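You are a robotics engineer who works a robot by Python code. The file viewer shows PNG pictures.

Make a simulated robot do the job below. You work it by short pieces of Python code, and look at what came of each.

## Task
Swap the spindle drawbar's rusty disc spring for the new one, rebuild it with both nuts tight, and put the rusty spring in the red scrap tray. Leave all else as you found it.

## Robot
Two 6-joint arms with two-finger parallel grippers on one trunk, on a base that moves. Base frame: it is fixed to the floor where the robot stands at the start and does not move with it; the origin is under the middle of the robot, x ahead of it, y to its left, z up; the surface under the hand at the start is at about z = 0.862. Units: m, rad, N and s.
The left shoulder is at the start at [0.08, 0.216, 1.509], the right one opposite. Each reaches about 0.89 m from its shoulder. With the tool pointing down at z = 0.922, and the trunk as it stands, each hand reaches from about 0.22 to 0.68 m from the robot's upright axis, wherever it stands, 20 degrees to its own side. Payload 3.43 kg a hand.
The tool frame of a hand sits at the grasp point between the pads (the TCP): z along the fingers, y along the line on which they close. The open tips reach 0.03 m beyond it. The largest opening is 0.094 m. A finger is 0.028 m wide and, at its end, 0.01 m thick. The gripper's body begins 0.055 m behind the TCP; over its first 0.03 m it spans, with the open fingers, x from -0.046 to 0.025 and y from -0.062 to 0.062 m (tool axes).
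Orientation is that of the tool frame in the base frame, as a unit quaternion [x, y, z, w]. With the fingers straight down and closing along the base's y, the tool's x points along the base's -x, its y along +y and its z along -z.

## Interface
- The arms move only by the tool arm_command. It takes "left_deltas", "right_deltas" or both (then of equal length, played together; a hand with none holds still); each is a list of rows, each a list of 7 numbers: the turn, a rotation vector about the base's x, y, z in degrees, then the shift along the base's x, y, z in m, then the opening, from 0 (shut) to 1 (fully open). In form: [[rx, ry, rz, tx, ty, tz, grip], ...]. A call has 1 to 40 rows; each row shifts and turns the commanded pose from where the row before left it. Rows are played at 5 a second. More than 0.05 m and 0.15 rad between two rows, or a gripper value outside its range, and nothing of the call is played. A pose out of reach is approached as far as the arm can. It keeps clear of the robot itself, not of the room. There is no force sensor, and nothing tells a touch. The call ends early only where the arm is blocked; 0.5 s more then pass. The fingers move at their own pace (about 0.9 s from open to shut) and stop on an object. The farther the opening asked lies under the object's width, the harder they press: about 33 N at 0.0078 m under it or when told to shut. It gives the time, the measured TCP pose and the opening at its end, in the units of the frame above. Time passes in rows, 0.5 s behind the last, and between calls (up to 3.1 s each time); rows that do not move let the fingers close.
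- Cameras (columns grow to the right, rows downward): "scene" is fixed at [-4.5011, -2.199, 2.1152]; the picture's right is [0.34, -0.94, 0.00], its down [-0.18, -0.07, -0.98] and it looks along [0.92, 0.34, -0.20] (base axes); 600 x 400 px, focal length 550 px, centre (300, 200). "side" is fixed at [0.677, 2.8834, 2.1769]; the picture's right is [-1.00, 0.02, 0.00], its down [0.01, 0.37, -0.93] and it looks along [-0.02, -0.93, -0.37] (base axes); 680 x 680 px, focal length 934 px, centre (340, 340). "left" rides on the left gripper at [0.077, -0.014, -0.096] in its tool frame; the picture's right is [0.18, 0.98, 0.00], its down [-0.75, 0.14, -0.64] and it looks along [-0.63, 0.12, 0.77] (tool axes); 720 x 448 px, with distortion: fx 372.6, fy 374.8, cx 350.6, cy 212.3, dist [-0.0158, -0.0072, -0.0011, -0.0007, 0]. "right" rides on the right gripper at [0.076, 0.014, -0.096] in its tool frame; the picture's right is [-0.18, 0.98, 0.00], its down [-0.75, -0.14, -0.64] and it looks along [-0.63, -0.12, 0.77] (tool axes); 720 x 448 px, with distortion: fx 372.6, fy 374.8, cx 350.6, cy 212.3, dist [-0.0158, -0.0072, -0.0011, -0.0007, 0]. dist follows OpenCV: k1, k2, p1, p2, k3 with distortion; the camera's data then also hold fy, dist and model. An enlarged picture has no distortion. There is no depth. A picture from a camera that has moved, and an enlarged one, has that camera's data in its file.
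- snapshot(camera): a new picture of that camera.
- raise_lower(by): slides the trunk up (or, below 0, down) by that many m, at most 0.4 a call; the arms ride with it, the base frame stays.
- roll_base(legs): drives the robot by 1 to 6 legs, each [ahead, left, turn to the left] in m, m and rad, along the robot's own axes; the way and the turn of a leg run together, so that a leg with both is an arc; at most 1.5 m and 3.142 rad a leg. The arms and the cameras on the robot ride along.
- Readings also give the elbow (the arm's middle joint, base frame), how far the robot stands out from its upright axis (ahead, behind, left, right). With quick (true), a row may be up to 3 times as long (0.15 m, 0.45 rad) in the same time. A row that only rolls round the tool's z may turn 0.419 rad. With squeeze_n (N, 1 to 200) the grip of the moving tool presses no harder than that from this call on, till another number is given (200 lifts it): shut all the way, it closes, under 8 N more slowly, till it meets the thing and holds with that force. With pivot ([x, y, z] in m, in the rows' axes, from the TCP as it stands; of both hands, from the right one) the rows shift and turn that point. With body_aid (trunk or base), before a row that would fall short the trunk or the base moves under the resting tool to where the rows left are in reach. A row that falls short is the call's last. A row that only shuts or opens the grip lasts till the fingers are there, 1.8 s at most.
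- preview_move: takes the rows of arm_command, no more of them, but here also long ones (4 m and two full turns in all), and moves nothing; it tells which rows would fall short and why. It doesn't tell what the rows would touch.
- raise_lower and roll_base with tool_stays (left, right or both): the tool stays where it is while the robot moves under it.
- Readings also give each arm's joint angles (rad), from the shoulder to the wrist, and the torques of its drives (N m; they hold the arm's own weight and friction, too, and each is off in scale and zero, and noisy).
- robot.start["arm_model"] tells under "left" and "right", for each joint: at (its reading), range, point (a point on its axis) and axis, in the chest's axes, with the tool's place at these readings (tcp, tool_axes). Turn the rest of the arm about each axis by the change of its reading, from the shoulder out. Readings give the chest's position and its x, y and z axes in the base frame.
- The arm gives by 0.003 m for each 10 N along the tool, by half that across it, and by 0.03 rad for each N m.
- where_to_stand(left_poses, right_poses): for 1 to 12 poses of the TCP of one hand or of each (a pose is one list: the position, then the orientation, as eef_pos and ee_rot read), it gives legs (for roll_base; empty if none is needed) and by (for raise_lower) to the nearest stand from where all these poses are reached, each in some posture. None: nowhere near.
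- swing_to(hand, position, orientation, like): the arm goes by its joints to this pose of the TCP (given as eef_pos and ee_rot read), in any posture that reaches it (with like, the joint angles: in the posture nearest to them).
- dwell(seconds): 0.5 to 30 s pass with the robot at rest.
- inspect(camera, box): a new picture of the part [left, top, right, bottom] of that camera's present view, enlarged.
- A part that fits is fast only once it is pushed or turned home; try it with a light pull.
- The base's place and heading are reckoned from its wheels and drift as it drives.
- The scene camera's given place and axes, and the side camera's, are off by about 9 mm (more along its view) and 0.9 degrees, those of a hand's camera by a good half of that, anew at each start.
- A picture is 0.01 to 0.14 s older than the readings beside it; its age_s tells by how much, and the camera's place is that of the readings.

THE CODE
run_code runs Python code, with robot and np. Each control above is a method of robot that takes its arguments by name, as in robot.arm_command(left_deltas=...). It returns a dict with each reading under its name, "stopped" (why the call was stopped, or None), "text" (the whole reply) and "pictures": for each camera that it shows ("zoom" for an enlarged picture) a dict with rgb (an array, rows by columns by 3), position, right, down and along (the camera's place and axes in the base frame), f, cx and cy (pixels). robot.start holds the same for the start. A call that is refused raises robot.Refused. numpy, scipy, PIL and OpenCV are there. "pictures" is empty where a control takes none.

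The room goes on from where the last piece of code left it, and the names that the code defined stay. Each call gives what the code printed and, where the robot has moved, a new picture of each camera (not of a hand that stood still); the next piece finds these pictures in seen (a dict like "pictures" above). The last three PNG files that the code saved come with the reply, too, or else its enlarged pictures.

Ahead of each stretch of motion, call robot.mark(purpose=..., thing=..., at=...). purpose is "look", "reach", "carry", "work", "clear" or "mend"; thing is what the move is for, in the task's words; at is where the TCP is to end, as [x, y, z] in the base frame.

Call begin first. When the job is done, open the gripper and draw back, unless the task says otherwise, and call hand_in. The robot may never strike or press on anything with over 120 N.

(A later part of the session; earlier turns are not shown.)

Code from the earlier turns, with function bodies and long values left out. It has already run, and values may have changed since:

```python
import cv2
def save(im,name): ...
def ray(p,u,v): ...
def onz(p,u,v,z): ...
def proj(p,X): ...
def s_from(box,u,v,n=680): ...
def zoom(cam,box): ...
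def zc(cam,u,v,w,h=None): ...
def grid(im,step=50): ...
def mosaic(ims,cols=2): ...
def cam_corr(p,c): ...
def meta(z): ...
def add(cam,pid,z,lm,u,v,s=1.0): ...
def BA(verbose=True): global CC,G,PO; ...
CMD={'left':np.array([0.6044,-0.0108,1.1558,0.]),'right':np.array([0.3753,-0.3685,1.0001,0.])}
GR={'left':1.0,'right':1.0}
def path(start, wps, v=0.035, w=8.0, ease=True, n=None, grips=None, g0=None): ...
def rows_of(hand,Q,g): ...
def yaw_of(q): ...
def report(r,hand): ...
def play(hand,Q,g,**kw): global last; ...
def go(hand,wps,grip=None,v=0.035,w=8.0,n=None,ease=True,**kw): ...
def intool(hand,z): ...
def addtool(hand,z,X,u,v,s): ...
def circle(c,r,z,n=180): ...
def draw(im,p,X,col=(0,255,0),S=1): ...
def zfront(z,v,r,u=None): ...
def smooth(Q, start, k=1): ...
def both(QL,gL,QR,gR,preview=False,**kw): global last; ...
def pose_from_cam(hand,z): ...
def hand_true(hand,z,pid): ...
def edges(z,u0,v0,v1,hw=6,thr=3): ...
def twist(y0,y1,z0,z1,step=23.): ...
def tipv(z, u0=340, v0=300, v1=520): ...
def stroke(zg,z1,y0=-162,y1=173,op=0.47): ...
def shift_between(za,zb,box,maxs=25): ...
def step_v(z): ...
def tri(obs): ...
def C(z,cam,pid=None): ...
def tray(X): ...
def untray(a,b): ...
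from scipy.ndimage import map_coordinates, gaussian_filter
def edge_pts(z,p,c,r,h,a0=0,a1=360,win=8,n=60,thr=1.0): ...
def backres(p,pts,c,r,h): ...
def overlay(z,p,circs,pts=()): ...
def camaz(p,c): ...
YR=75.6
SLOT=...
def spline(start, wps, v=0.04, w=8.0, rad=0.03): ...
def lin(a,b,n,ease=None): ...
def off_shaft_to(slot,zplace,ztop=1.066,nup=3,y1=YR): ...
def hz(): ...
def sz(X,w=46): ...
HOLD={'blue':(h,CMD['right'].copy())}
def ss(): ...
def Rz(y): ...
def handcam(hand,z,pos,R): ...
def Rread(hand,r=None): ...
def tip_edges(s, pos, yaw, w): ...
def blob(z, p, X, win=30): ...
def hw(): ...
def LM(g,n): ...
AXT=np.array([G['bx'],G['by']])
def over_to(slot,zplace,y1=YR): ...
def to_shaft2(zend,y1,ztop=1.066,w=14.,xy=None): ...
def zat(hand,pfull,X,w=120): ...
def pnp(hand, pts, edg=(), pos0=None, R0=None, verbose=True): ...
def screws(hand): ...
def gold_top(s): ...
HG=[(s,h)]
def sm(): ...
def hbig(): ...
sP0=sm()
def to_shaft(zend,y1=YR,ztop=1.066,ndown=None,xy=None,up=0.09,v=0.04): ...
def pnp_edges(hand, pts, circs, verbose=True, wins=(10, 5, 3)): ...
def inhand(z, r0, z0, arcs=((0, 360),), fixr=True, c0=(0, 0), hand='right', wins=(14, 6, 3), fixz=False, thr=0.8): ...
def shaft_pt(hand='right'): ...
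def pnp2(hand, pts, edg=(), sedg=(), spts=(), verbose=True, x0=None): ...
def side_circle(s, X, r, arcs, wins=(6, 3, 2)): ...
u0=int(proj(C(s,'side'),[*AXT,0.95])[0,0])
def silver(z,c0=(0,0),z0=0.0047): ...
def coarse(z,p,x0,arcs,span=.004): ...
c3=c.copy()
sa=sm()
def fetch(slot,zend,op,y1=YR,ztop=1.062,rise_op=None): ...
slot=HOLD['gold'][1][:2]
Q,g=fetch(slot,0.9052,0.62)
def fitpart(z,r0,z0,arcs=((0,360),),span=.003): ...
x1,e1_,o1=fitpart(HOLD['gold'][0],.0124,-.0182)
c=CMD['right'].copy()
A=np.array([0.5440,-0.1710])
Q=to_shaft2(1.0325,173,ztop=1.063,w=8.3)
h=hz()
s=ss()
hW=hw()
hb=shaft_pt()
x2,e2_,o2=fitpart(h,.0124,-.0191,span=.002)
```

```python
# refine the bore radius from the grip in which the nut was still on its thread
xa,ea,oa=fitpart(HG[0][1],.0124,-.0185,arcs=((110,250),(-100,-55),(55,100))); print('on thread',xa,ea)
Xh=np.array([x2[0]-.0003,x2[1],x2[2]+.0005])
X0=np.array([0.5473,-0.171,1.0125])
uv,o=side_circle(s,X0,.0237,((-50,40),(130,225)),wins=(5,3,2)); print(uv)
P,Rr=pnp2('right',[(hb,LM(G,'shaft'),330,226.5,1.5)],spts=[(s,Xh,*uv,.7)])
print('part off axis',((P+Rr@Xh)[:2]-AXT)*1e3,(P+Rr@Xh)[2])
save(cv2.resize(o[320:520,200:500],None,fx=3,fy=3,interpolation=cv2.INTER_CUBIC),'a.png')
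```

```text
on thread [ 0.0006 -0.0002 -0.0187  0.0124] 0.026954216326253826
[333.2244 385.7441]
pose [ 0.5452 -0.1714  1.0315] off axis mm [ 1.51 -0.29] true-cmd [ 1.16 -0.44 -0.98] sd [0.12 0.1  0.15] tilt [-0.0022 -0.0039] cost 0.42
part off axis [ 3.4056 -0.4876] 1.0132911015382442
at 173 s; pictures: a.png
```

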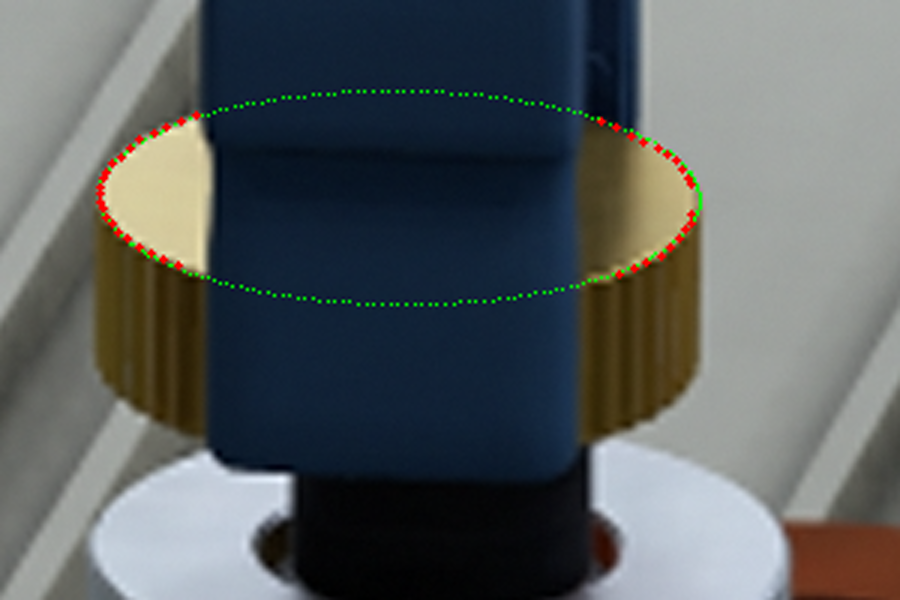

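```python
c=CMD['right'].copy(); c[:3]+=[-0.0033,0.0005,-0.0005]
r=play('right',[c],0)
s=ss(); hb=shaft_pt()
uv,o=side_circle(s,[0.5438,-0.171,1.0128],.0237,((-50,40),(130,225)),wins=(7,4,2)); print(uv)
def shaft_fit(hb,P0=None):
    # centre of the shaft's flat end (its face's outer edge), as a pixel of this picture
    P0=np.array(last['right_eef_pos']) if P0 is None else P0
    p=handcam('right',hb,P0,Rread('right')); X=LM(G,'shaft')
    im=gaussian_filter(hb['rgb'].astype(float),(1.2,1.2,0)); gy,gx=np.gradient(im,axis=(0,1)); g=np.minimum(np.sqrt((gx**2+gy**2).sum(2)),4)
    a=np.radians(np.arange(0,360,6)); best=(-1,)
    for dx in np.arange(-.004,.00401,.0001):
        for dy in np.arange(-.004,.00401,.0001):
            Xs=np.vstack([np.c_[X[0]+dx+rr*np.cos(a),X[1]+dy+rr*np.sin(a),np.full(len(a),X[2])] for rr in(.00365,.00735)])
            q=proj(p,Xs)-.5; sc=map_coordinates(g,[q[:,1],q[:,0]],order=1).mean()
            if sc>best[0]: best=(sc,dx,dy)
    cc=X[:2]+best[1:]
    return proj(p,[*cc,X[2]])[0],overlay(hb,p,[(cc,.00365,X[2]),(cc,.00735,X[2])])
q,o2=shaft_fit(hb); print(q)
P,Rr=pnp2('right',[(hb,LM(G,'shaft'),*q,1.5)],spts=[(s,Xh,*uv,.7)])
off=((P+Rr@Xh)[:2]-AXT); print('part off axis',off*1e3,(P+Rr@Xh)[2])
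save(mosaic([o,o2]),'a.png')
```

```text
t=174.2 right cmd=[  0.5407  -0.1705   1.032  173.    ] meas-cmd(mm)=[ 1.1  0.  -1.2] dyaw=0.00 ax=[-0.0022 -0.0039] w=0.0472 stop=None
   q [-0.099, 0.323, 0.0, 1.552, -0.002, -1.876, -2.92] tau [0.81, 14.23, 0.07, 7.87, -0.05, 0.03, -0.05] base [-0.0002, -0.0026, 0.001] chest [0.0013, -0.0001, 1.5087]
[348.4004 387.5696]
[350.8515 224.7742]
pose [ 0.5417 -0.171   1.0311] off axis mm [-1.92  0.1 ] true-cmd [ 1.04 -0.55 -0.94] sd [0.12 0.09 0.15] tilt [-0.0023 -0.0039] cost 0.23
part off axis [-0.0197 -0.0973] 1.012832744904024
at 174 s; pictures: scene, right, side, a.png
```

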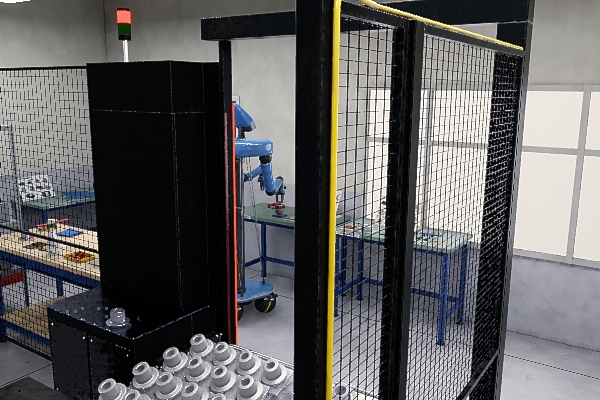

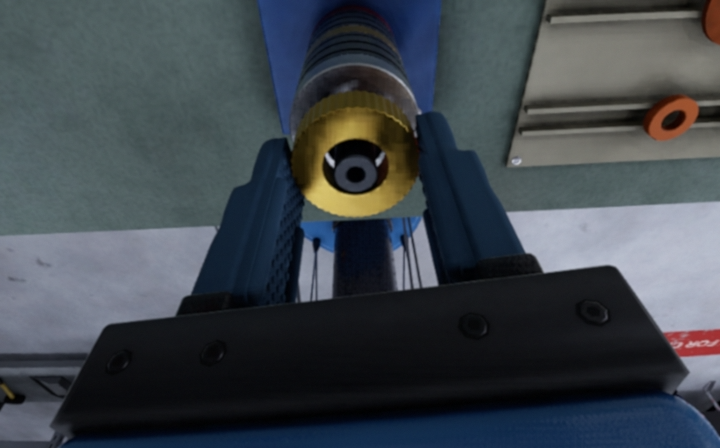

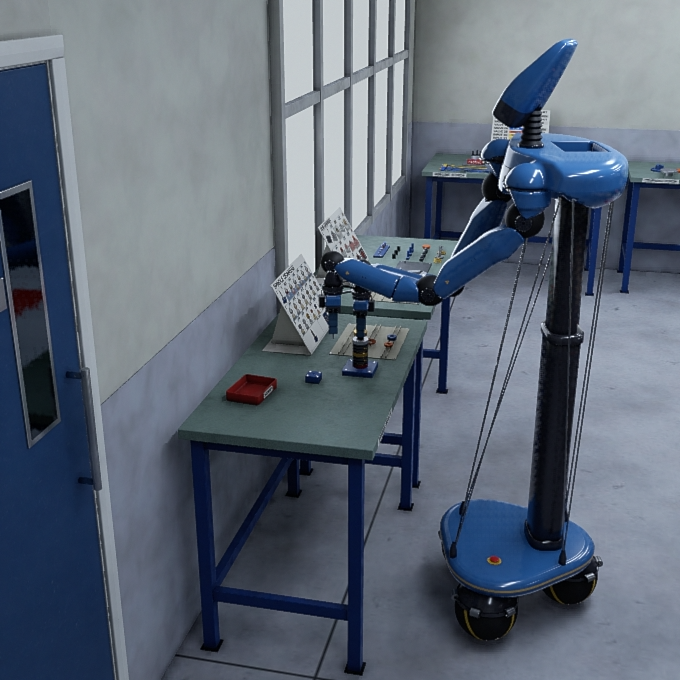

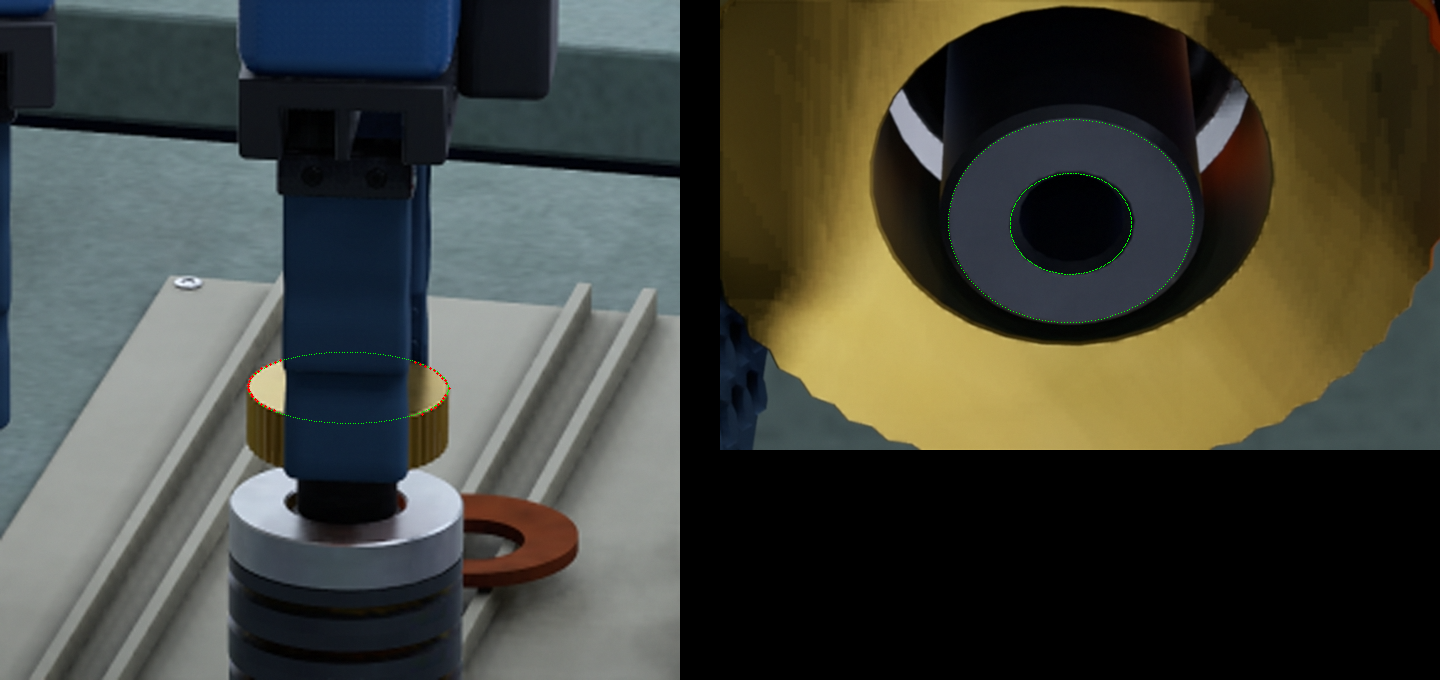

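```python
def nut_z(s,r,z0,arcs=((-45,35),(135,220)),span=.004):
    p=C(s,'side'); im=gaussian_filter(s['rgb'].astype(float),(1,1,0)); gy,gx=np.gradient(im,axis=(0,1)); g=np.sqrt((gx**2+gy**2).sum(2)); g=np.minimum(g,15)
    a=np.radians(np.concatenate([np.arange(a,b,3) for a,b in arcs])); best=(-1,)
    for dz in np.arange(-span,span,.00005):
        for dx in np.arange(-.0008,.00081,.0002):
            q=proj(p,np.c_[AXT[0]+dx+r*np.cos(a),AXT[1]+r*np.sin(a),np.full(len(a),z0+dz)])-.5
            sc=map_coordinates(g,[q[:,1],q[:,0]],order=1).mean()
            if sc>best[0]: best=(sc,z0+dz,dx)
    return best[1],best[2],best[0]
GZ0=nut_z(HOLD['orange_up'][1],.0237,.9985)[0]; print('seated',GZ0,[round((nut_z(q[0],.0237,1.0+.0014*i,span=.0045)[0]-GZ0)*1e3,2) for i,q in enumerate(HG)])
c=CMD['right'].copy(); c2=c.copy(); c2[2]=1.0217
r=play('right',lin(c,c2,3,[1.2,1,.6]),0)
s=ss(); zz=nut_z(s,.0237,1.005); print('above seat mm',(zz[0]-GZ0)*1e3,zz)
h=hz(); save(mosaic([h['rgb'],s['rgb']]),'a.png')
```

```text
seated 0.998 [np.float64(1.3), np.float64(2.85), np.float64(4.1), np.float64(5.55), np.float64(9.7)]
t=175.2 right cmd=[  0.5407  -0.1705   1.0217 173.    ] meas-cmd(mm)=[1.4 0.2 1.4] dyaw=0.00 ax=[ 0.0039 -0.0022] w=0.0472 stop=None
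   q [-0.101, 0.314, 0.0, 1.538, -0.005, -1.85, -2.918] tau [0.39, 12.17, -0.02, 6.38, 0.32, -0.65, -0.08] base [-0.0001, -0.0026, 0.001] chest [0.0022, -0.0001, 1.5085]
above seat mm 5.799999999999805 (np.float64(1.0037999999999998), np.float64(-0.0002000000000000001), np.float64(14.352726818207206))
at 175 s; pictures: scene, right, side, a.png
```

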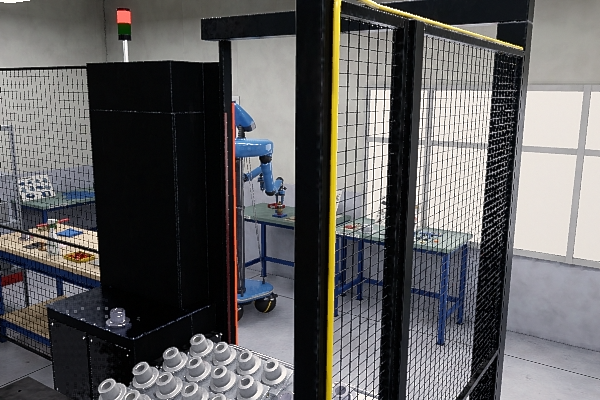

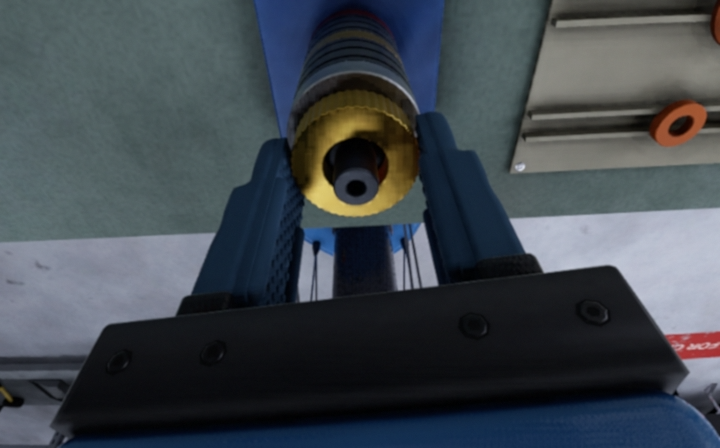

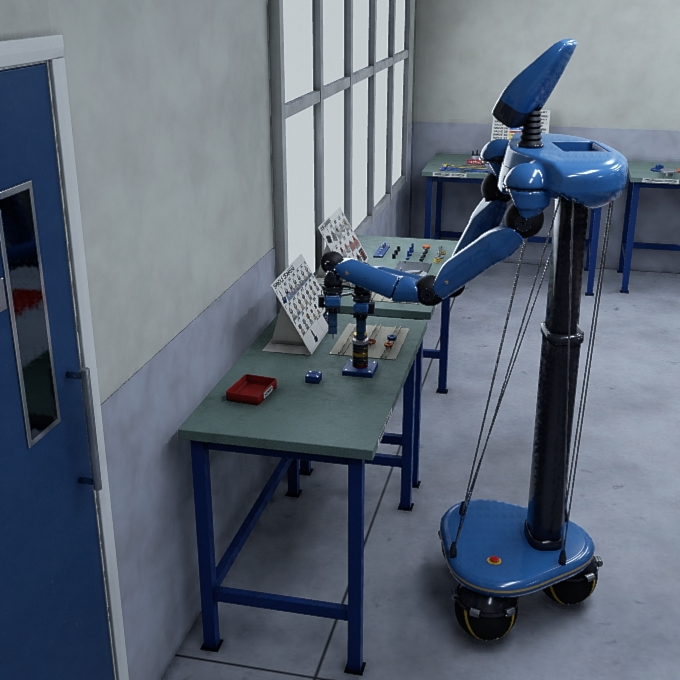

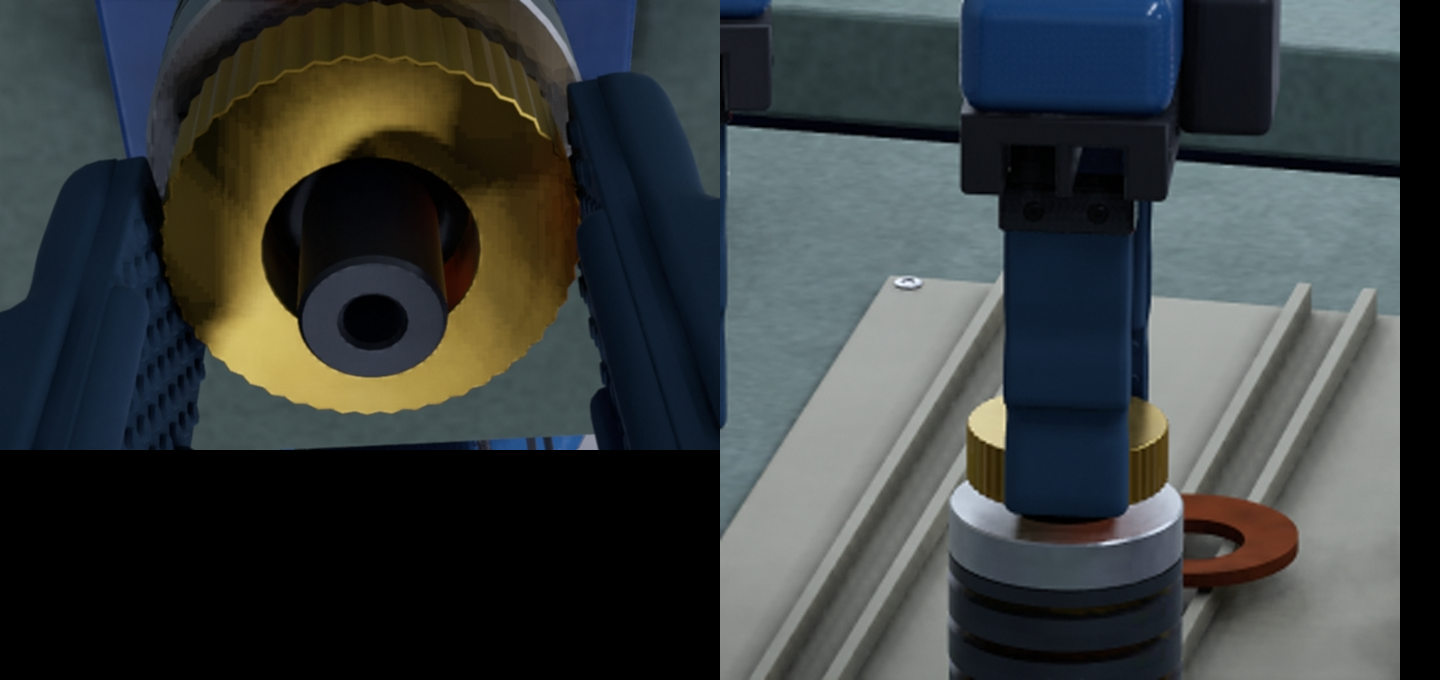

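```python
def twist_off(y0,y1,z0,z1,cen,off,step=23.):
    T=np.array(twist(y0,y1,z0,z1,step))
    for q in T: q[:2]=cen-(Rz(q[3])@np.r_[off,0])[:2]
    return T
off=np.array([-.0019,-.0001]); c=CMD['right'].copy(); cen=c[:2]+(Rz(173)@np.r_[off,0])[:2]; print(cen)
robot.mark(purpose='work',thing='gold nut: screw down',at=[*cen,1.017])
for step in(23.,16.,8.4):
    try: r=play('right',twist_off(173,-162,1.0217,1.0207,cen,off,step),0); print('step',step); break
    except robot.Refused as e: print('refused',e)
def nz(s,r,z0,span=.003): return nut_z(s,r,z0,arcs=((-70,60),),span=span)
s=ss(); zz=nz(s,.0237,1.003); print('above seat mm',(zz[0]-GZ0)*1e3,zz)
h=hz(); save(mosaic([h['rgb'],s['rgb']]),'a.png')
```

```text
[ 0.5426 -0.1706]
t=178.8 right cmd=[   0.5408   -0.1713    1.0207 -162.    ] meas-cmd(mm)=[ 1.8 -0.1  0.3] dyaw=-0.17 ax=[-0.004  -0.0006] w=0.0471 stop=None
   q [-0.098, 0.318, 0.0, 1.527, -0.002, -1.85, 2.929] tau [-0.3, 12.02, -0.03, 6.78, 0.12, -0.5, 0.02] base [-0.0002, -0.0026, 0.001] chest [0.0017, 0.0001, 1.5084]
step 23.0
above seat mm 4.849999999999799 (np.float64(1.0028499999999998), np.float64(-0.0004000000000000001), np.float64(11.488903046692995))
at 179 s; pictures: scene, right, side, a.png
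```

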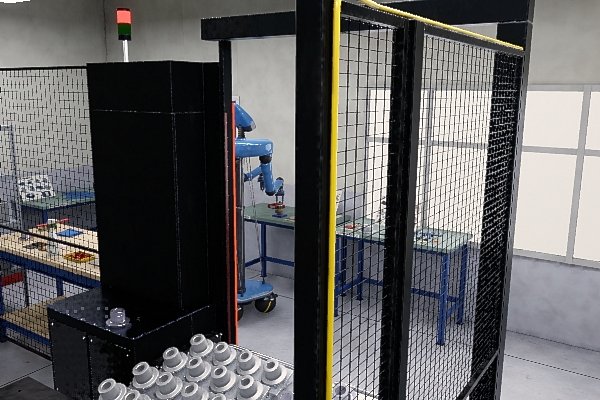

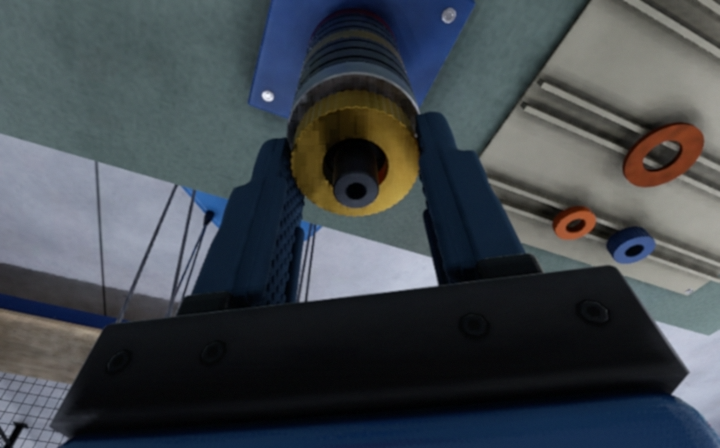

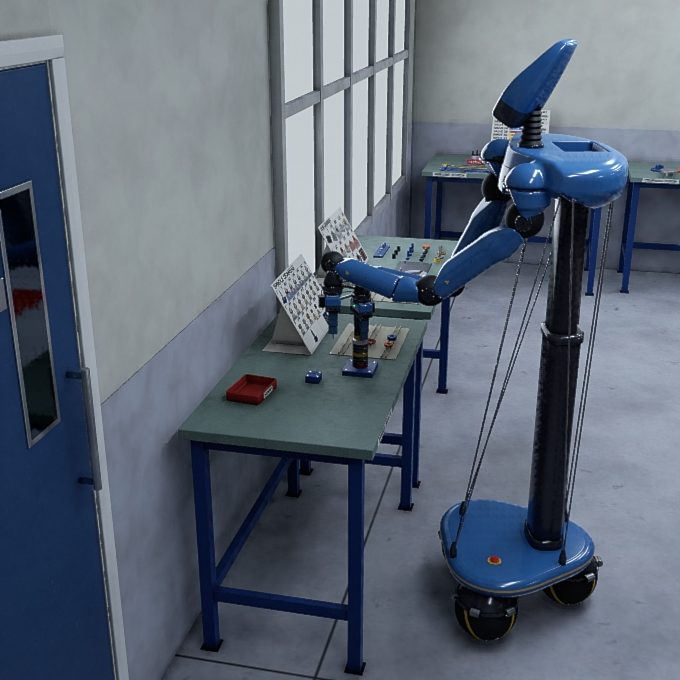

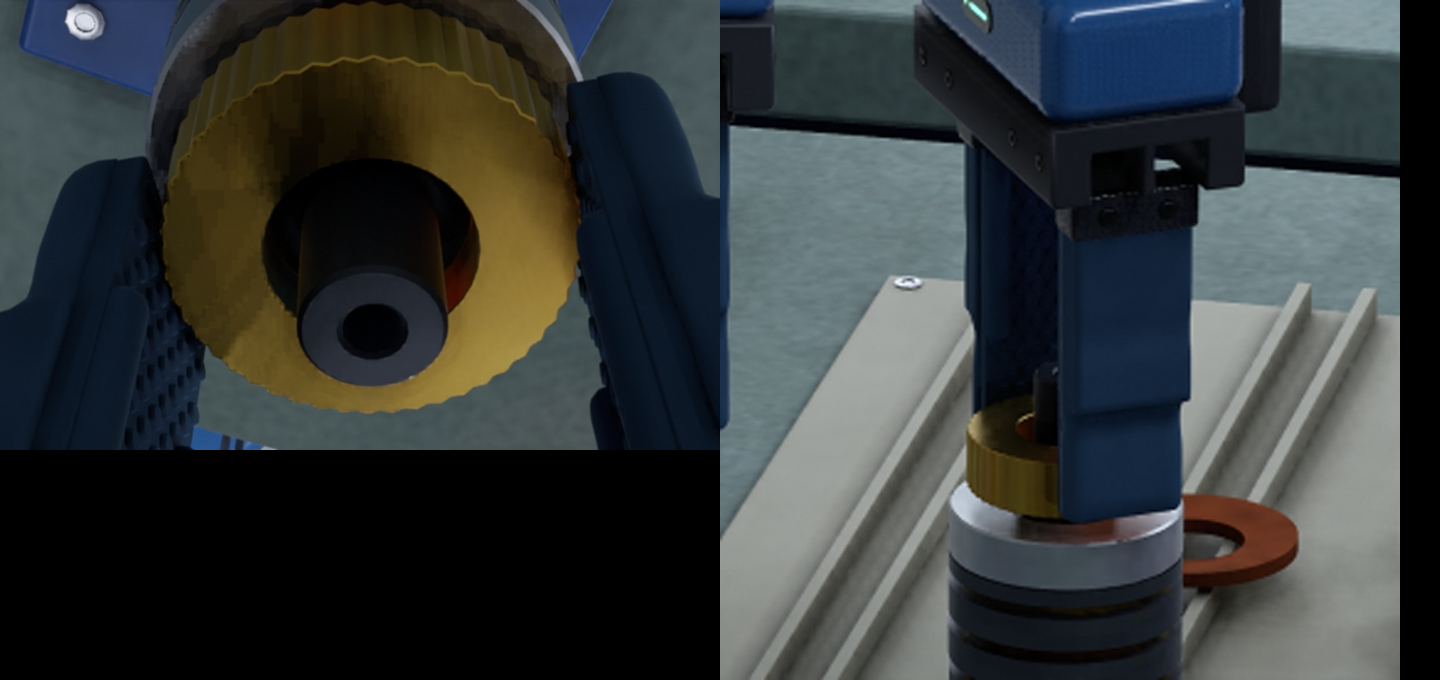

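```python
GZ0l=nz(HOLD['orange_up'][1],.0237,.9985)[0]; print('ref left arc',GZ0l,'now',(nz(s,.0237,1.003)[0]-GZ0l)*1e3)
A=np.array([0.5429,-0.1709])
hgt=0.0045
for k in range(3):
    y1=-162 if k<2 else -100
    zg=0.984+hgt+0.0325+0.0008
    r=stroke(zg,zg-0.0015*(173-y1)/360-0.0004,y0=173,y1=y1,op=0.60)
    s=ss(); h=hz()
    zz=nut_z(s,.0237,GZ0l+hgt-.0013,arcs=((-70,60),) if y1==-162 else ((45,135),(225,315)),span=.002); hgt=zz[0]-GZ0l; print('above seat mm',hgt*1e3,zz)
    print(fitpart(h,.0124,-.0187,arcs=((110,250),(-100,-55),(55,100)))[:2])
    if r['stopped'] or abs(r['right_joint torques'][6])>0.3: break
save(mosaic([h['rgb'],s['rgb']]),'a.png')
```

```text
ref left arc 0.9980500000000001 now 4.799999999999693
Traceback (most recent call last):
  File "code65", line 8, in <module>
    r=stroke(zg,zg-0.0015*(173-y1)/360-0.0004,y0=173,y1=y1,op=0.60)
  File "code22", line 11, in stroke
    return play('right',Q,g)
  File "code9", line 40, in play
    r=robot.arm_command(**{hand+'_deltas':rows},**kw)
Refused: row 2 steps farther than a row can; nothing moved
at 179 s; pictures: scene, side
```

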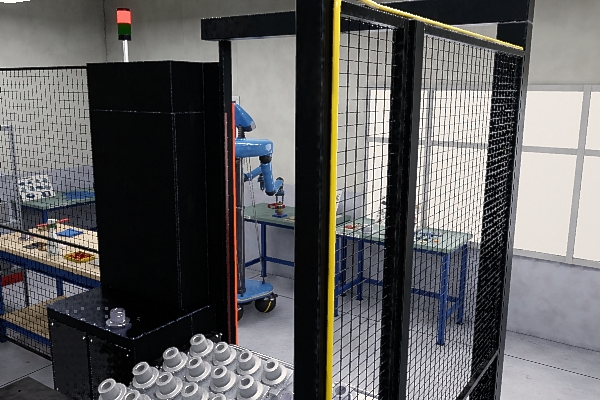

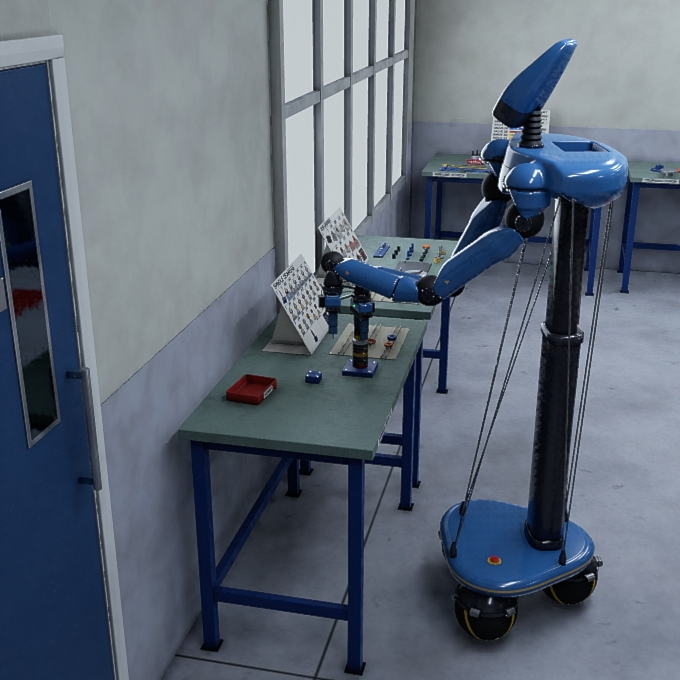

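```python
def stroke(zg,z1,y0=-162,y1=173,op=0.47):
    c=CMD['right'].copy()
    B=np.array(twist(c[3],y0,c[2],zg)); f=np.clip((B[:,3]-c[3])/(y0-c[3])*2,0,1)
    B[:,:2]=c[:2]+f[:,None]*(A-c[:2])
    Q=[c]+list(B); g=[op]*len(Q)
    Q+=[Q[-1]]; g+=[0]
    T=twist(y0,y1,zg,z1); Q+=T; g+=[0]*len(T)
    return play('right',Q,g)
hgt=0.0047
for k in range(3):
    y1=-162 if k<2 else -104
    zg=0.984+hgt+0.0325+0.0008
    r=stroke(zg,zg-0.0015*(173-y1)/360-0.0004,y0=173,y1=y1,op=0.60)
    s=ss(); h=hz()
    zz=nut_z(s,.0237,GZ0l+hgt-.0013,arcs=((-70,60),) if y1==-162 else ((45,135),(225,315)),span=.002); hgt=zz[0]-GZ0l; print('above seat mm',hgt*1e3,zz)
    print(fitpart(h,.0124,-.0187,arcs=((110,250),(-100,-55),(55,100)))[:2])
    if r['stopped'] or abs(r['right_joint torques'][6])>0.3: break
save(mosaic([h['rgb'],s['rgb']]),'a.png')
```

```text
t=187.0 right cmd=[   0.5429   -0.1709    1.0202 -162.    ] meas-cmd(mm)=[ 1.4  0.8 -1.8] dyaw=-0.05 ax=[-0.004  -0.0006] w=0.0477 stop=None
   q [-0.099, 0.323, 0.0, 1.513, -0.002, -1.841, 2.925] tau [-0.42, 14.71, -0.19, 7.65, 0.47, -0.06, 0.01] base [-0.0002, -0.0026, 0.001] chest [0.0006, -0.0003, 1.5081]
above seat mm 3.249999999999753 (np.float64(1.0012999999999999), np.float64(-0.0008), np.float64(9.72917995451581))
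(array([ 0.    , -0.0001, -0.0188,  0.0124]), np.float64(0.03186903265106622))
t=195.4 right cmd=[   0.5429   -0.1709    1.0188 -162.    ] meas-cmd(mm)=[ 1.  -0.9 -2.1] dyaw=-0.28 ax=[-0.0043  0.0014] w=0.0472 stop=None
   q [-0.098, 0.323, 0.0, 1.508, 0.0, -1.834, 2.93] tau [-0.41, 15.08, 0.01, 8.61, 0.52, 0.4, 0.02] base [-0.0003, -0.0026, 0.001] chest [0.0002, 0.0003, 1.5084]
above seat mm 1.9999999999997797 (np.float64(1.0000499999999999), np.float64(-0.0002000000000000001), np.float64(10.13067953745889))
(array([-0.0003, -0.0001, -0.0182,  0.0124]), np.float64(0.02959009025528883))
t=203.4 right cmd=[   0.5429   -0.1709    1.0177 -104.    ] meas-cmd(mm)=[ 0.4  0.2 -0.4] dyaw=-0.29 ax=[-0.0007 -0.0056] w=0.0469 stop=None
   q [-0.098, 0.321, 0.0, 1.51, -0.005, -1.831, 1.916] tau [-0.8, 14.43, -0.09, 8.24, 0.47, -0.04, 0.02] base [-0.0003, -0.0026, 0.001] chest [0.0006, 0.0005, 1.5084]
above seat mm 0.8999999999997899 (np.float64(0.9989499999999999), np.float64(0.00019999999999999998), np.float64(11.616003548448191))
(array([-0.0006, -0.0002, -0.0189,  0.0124]), np.float64(0.02835840582260385))
at 203 s; pictures: scene, right, side, a.png
```

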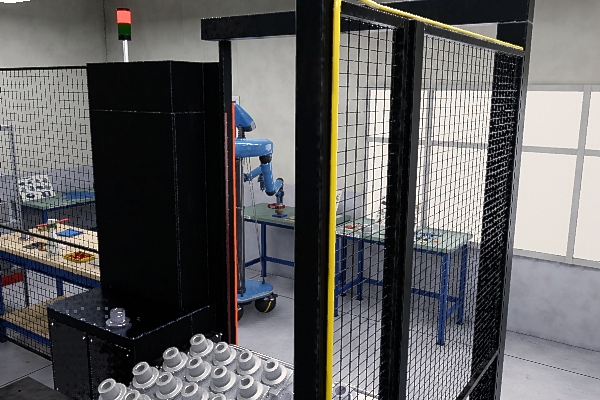

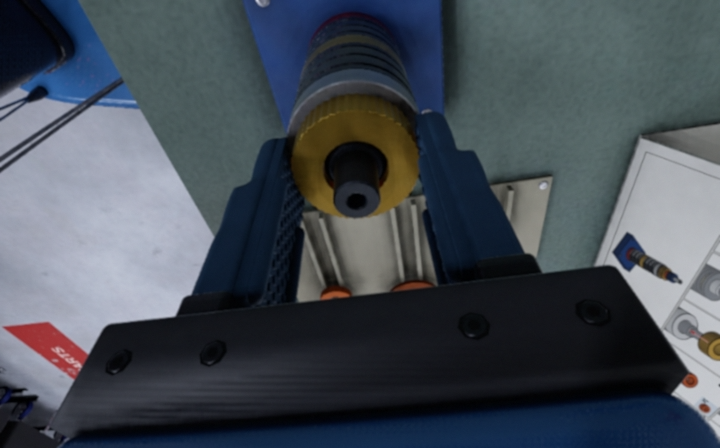

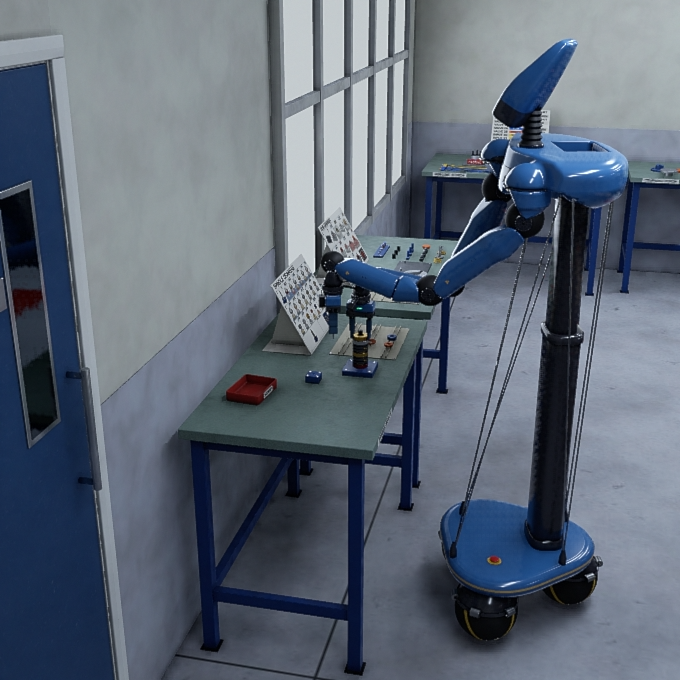

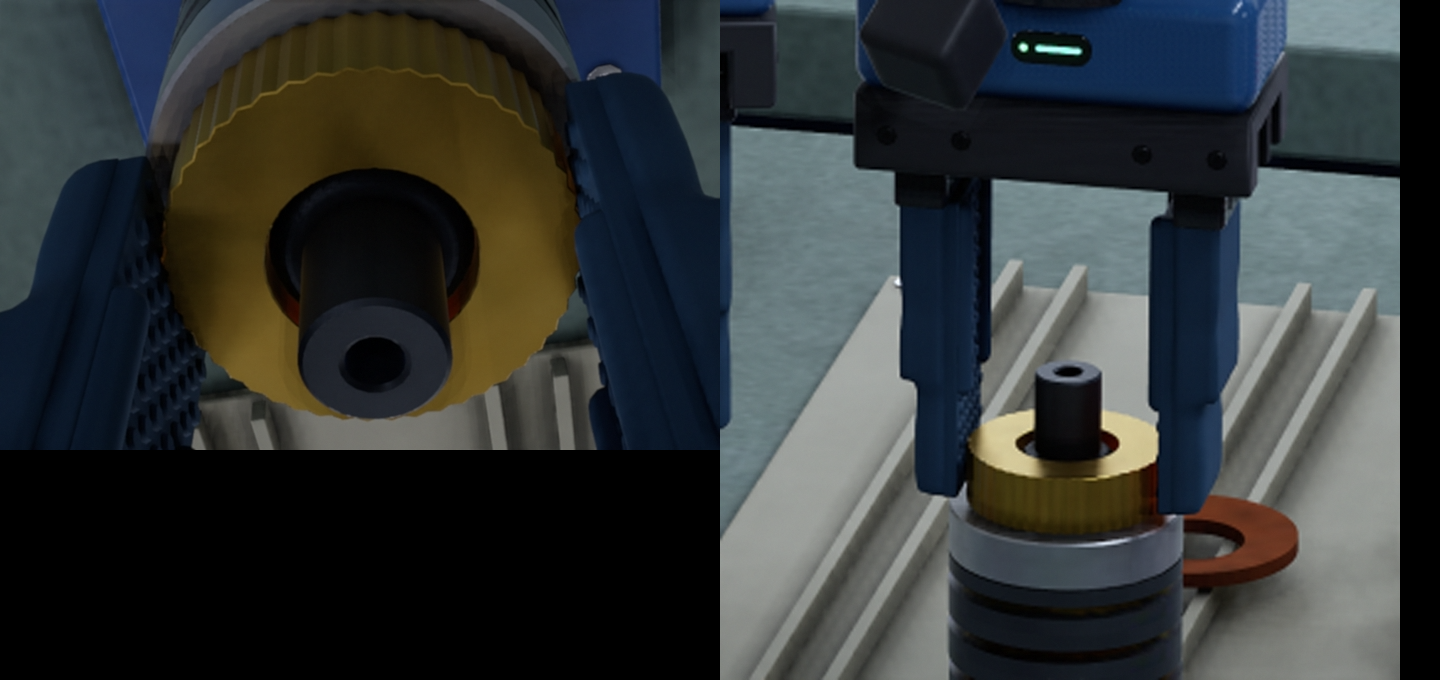

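```python
zg=0.984+0.0009+0.0325+0.0006
r=stroke(zg,zg-0.0009,y0=173,y1=-5,op=0.60)
TL=[]
def turn_step(dy,n=2):
    c=CMD['right'].copy(); c2=c.copy(); c2[3]+=dy
    r=play('right',lin(c,c2,n),0); h=hz(); TL.append((c2[3],r['right_joint torques'][6],h)); return r
TL.append((-5,r['right_joint torques'][6],hz()))
while abs(r['right_joint torques'][6])<0.25 and CMD['right'][3]>-145 and not r['stopped']:
    r=turn_step(-16,1)
s=ss(); h=hz(); save(mosaic([TL[0][2]['rgb'],h['rgb'],s['rgb']]),'a.png')
print([(a,b) for a,b,_ in TL], (nut_z(s,.0237,GZ0l,arcs=((0,360),),span=.002)[0]-GZ0l)*1e3)
```

```text
t=210.5 right cmd=[ 0.5429 -0.1709  1.0171 -5.    ] meas-cmd(mm)=[ 1.4 -0.4 -1.2] dyaw=0.41 ax=[-0.0019  0.0021] w=0.0475 stop=None
   q [-0.098, 0.319, 0.0, 1.51, 0.0, -1.829, 0.176] tau [0.85, 15.08, -0.07, 8.24, -0.34, 0.25, 0.38] base [-0.0002, -0.0026, 0.001] chest [0.0005, -0.0004, 1.5078]
[(-5, 0.38)] 0.0
at 211 s; pictures: scene, right, side, a.png
```

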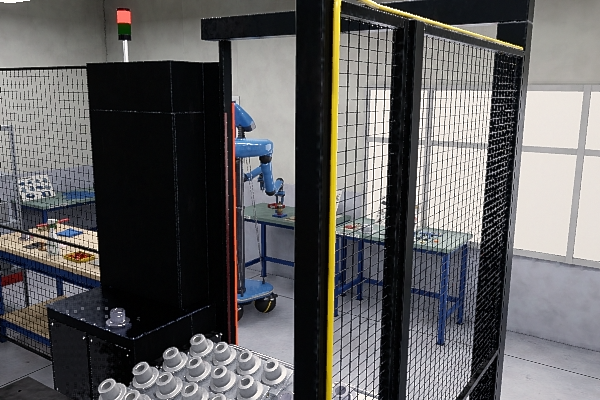

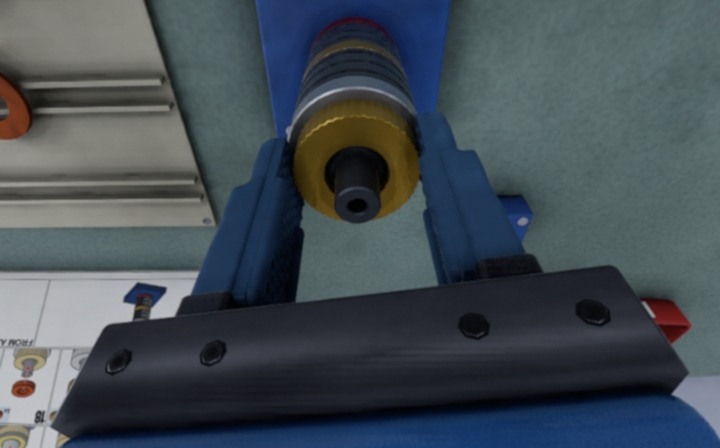

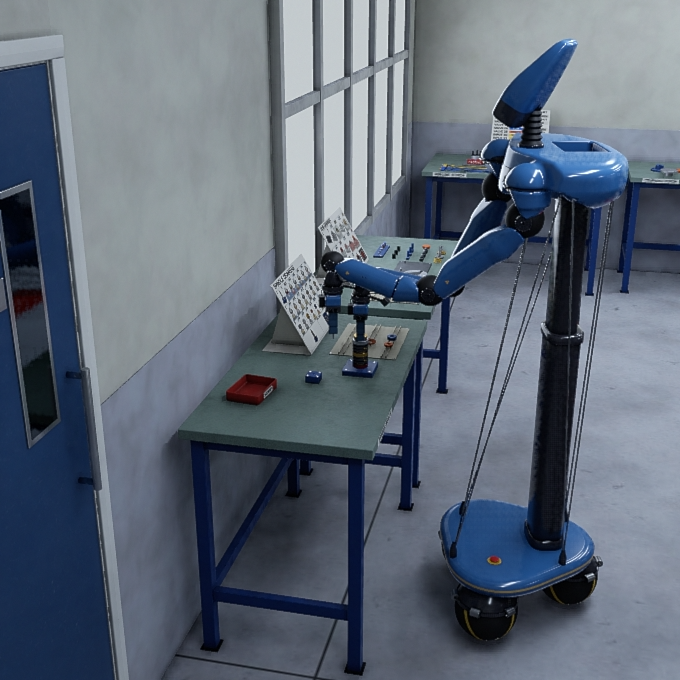

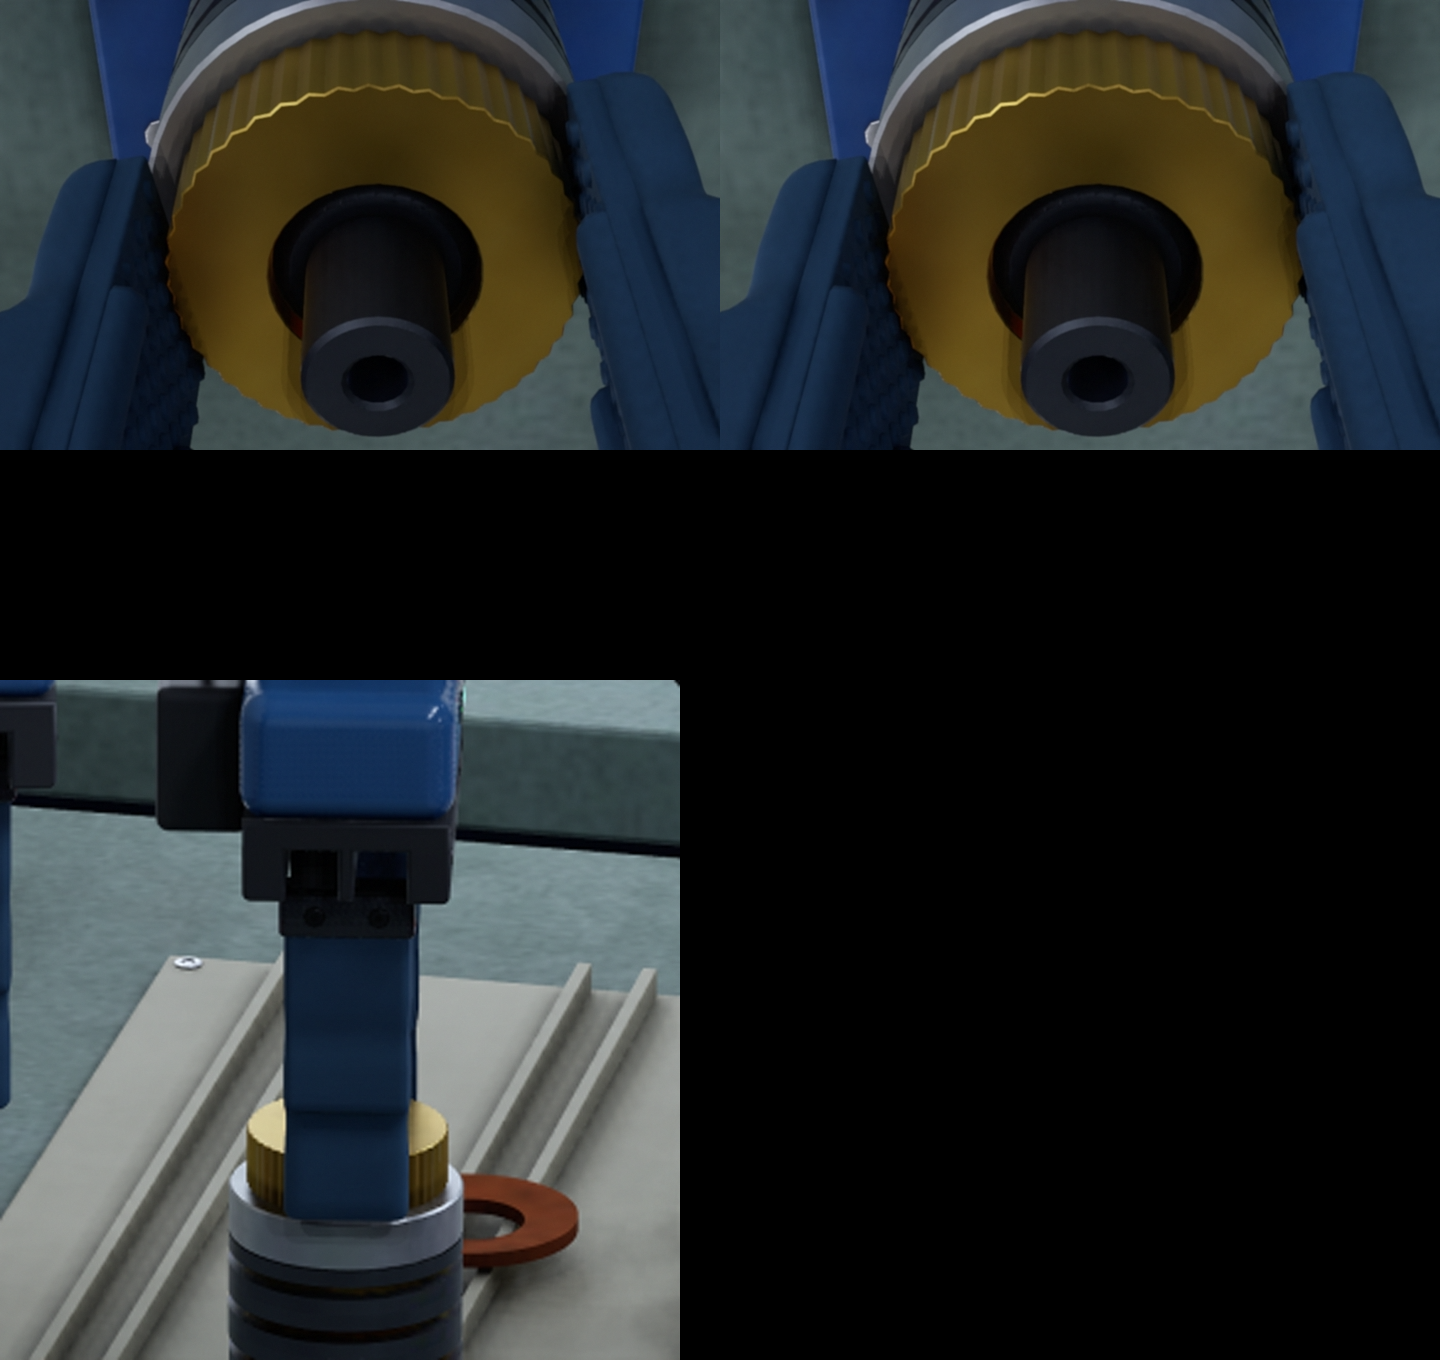

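```python
def knurl(h,r0,z0,rb):
    x=fitpart(h,rb,z0,arcs=((110,250),(-100,-55),(55,100)))[0]
    p=handcam('right',h,[0,0,0],np.eye(3)); a=np.radians(np.arange(130,230,.25))
    im=h['rgb'].astype(float).sum(2); out=[]
    for dz in(-.004,-.006,-.008):
        q=proj(p,np.c_[x[0]+r0*np.cos(a),x[1]+r0*np.sin(a),np.full(len(a),x[2]+dz)])-.5
        out.append(map_coordinates(im,[q[:,1],q[:,0]],order=1))
    v=np.mean(out,0); v=v-gaussian_filter(v,20); w=np.hanning(len(a))
    Ns=np.arange(24,60); F=np.array([(v*w*np.exp(-1j*N*a)).sum() for N in Ns]); N=Ns[abs(F).argmax()]
    return N,dict(zip(Ns,F))
r=turn_step(-13,2)
K=[knurl(t[2],.0237,-.0187,.0124) for t in TL]; N=K[0][0]
print(N,[(t[0],t[1],round(np.degrees(-np.angle(k[1][N]))/N,2)) for t,k in zip(TL,K)])
save(mosaic([TL[0][2]['rgb'],TL[-1][2]['rgb']]),'a.png')
```

```text
t=211.7 right cmd=[  0.5429  -0.1709   1.0171 -18.    ] meas-cmd(mm)=[ 1.1  0.6 -1.3] dyaw=1.20 ax=[0.0003 0.002 ] w=0.0469 stop=None
   q [-0.098, 0.321, 0.0, 1.506, 0.0, -1.829, 0.391] tau [-0.15, 12.38, 0.09, 6.95, 0.21, -0.52, 0.6] base [-0.0002, -0.0026, 0.001] chest [0.0008, -0.0006, 1.5078]
46 [(-5, 0.38, np.float64(0.08)), (np.float64(-18.0), 0.6, np.float64(-2.72))]
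at 212 s; pictures: scene, right, side, a.png
```

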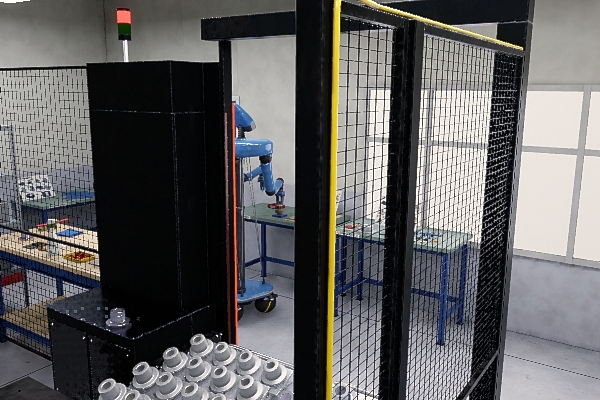

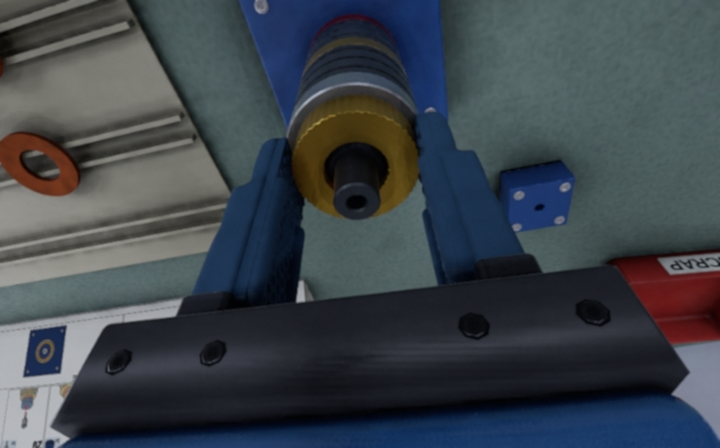

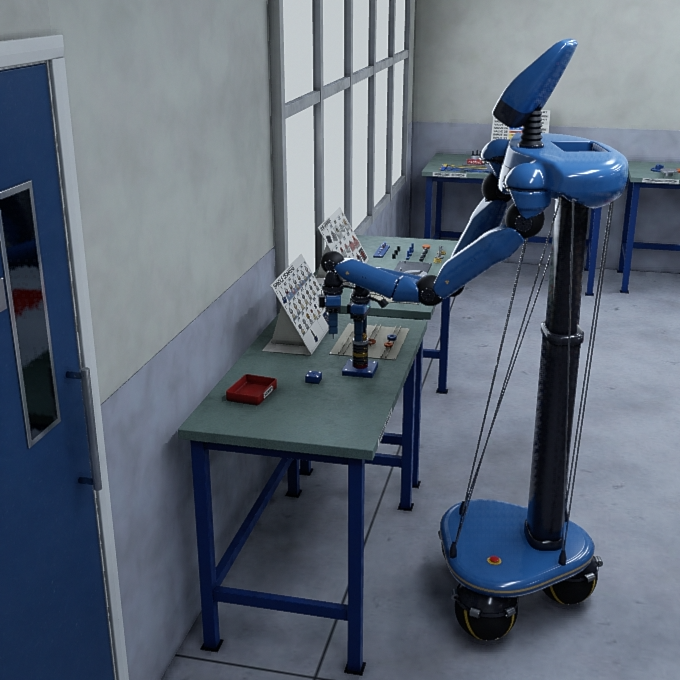

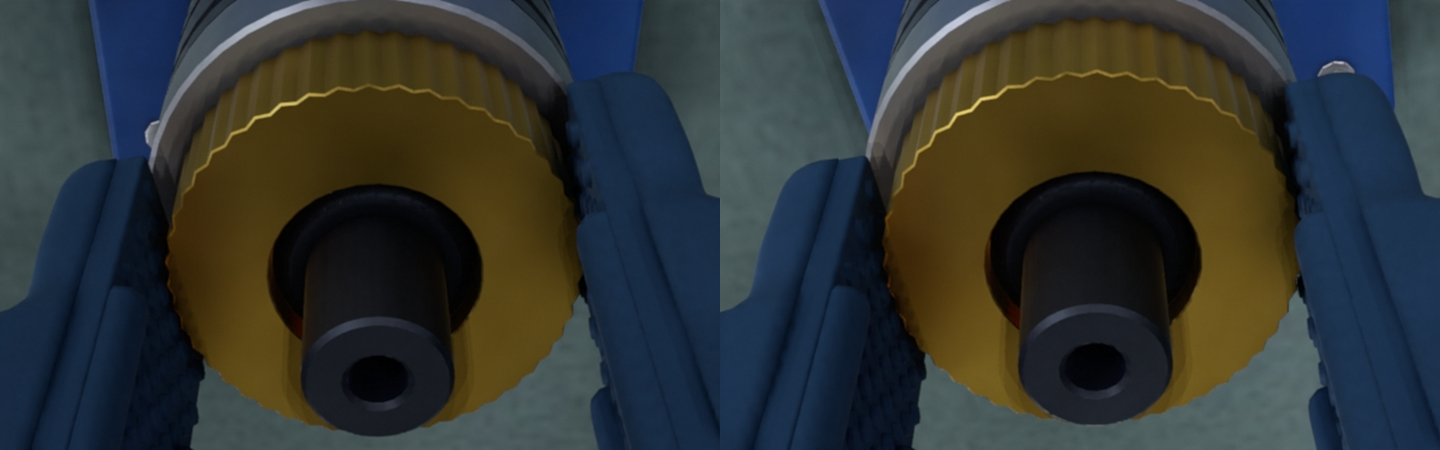

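```python
robot.mark(purpose='reach',thing='orange lock washer',at=[*SLOT['orange'],0.9055])
slot=HOLD['orange'][1][:2]
c=CMD['right'].copy()
Q,g=fetch(slot,0.9055,0.50,rise_op=0.62)
Q=np.vstack([c,Q]); g=np.r_[0.62,g]
print(len(Q),robot.preview_move(right_deltas=rows_of('right',Q,g))['text'])
r=play('right',Q,g)
h=hz(); S_GOLD=ss()
print('gold height vs first',(nut_z(S_GOLD,.0237,GZ0,arcs=((0,360),),span=.002)[0]-nut_z(HOLD['orange_up'][1],.0237,GZ0,arcs=((0,360),),span=.002)[0])*1e3)
x1,e1_,o1=fitpart(HOLD['orange'][0],.0163,-.0248,arcs=((-70,70),(110,250))); print('ref',x1,e1_)
x2,e2_,o2=fitpart(h,.0163,-.0248,arcs=((-70,70),(110,250))); print('now',x2,e2_)
save(mosaic([o1,o2]),'a.png')
save(cv2.resize(np.hstack([HOLD['orange_up'][1]['rgb'][400:600,220:480],S_GOLD['rgb'][400:600,220:480]]),None,fx=2.5,fy=2.5,interpolation=cv2.INTER_CUBIC),'b.png')
```

```text
17 every row is in reach
t=216.0 right cmd=[ 0.4275 -0.3833  0.9055 75.6   ] meas-cmd(mm)=[-1.3  1.5 -2.5] dyaw=-0.14 ax=[0. 0.] w=0.0469 stop=None
   q [0.447, 0.086, 0.0, 1.471, 0.0, -1.557, -1.765] tau [0.8, 10.43, 0.05, 7.15, -0.09, 0.01, -0.02] base [-0.0002, -0.0026, 0.001] chest [0.0006, -0.0004, 1.5078]
gold height vs first 0.0
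ref [-0.0006 -0.0001 -0.0228  0.0163] 0.03201755002343876
now [-0.0007 -0.0018 -0.0225  0.0163] 0.023977936532852684
at 216 s; pictures: scene, right, side, a.png, b.png
```

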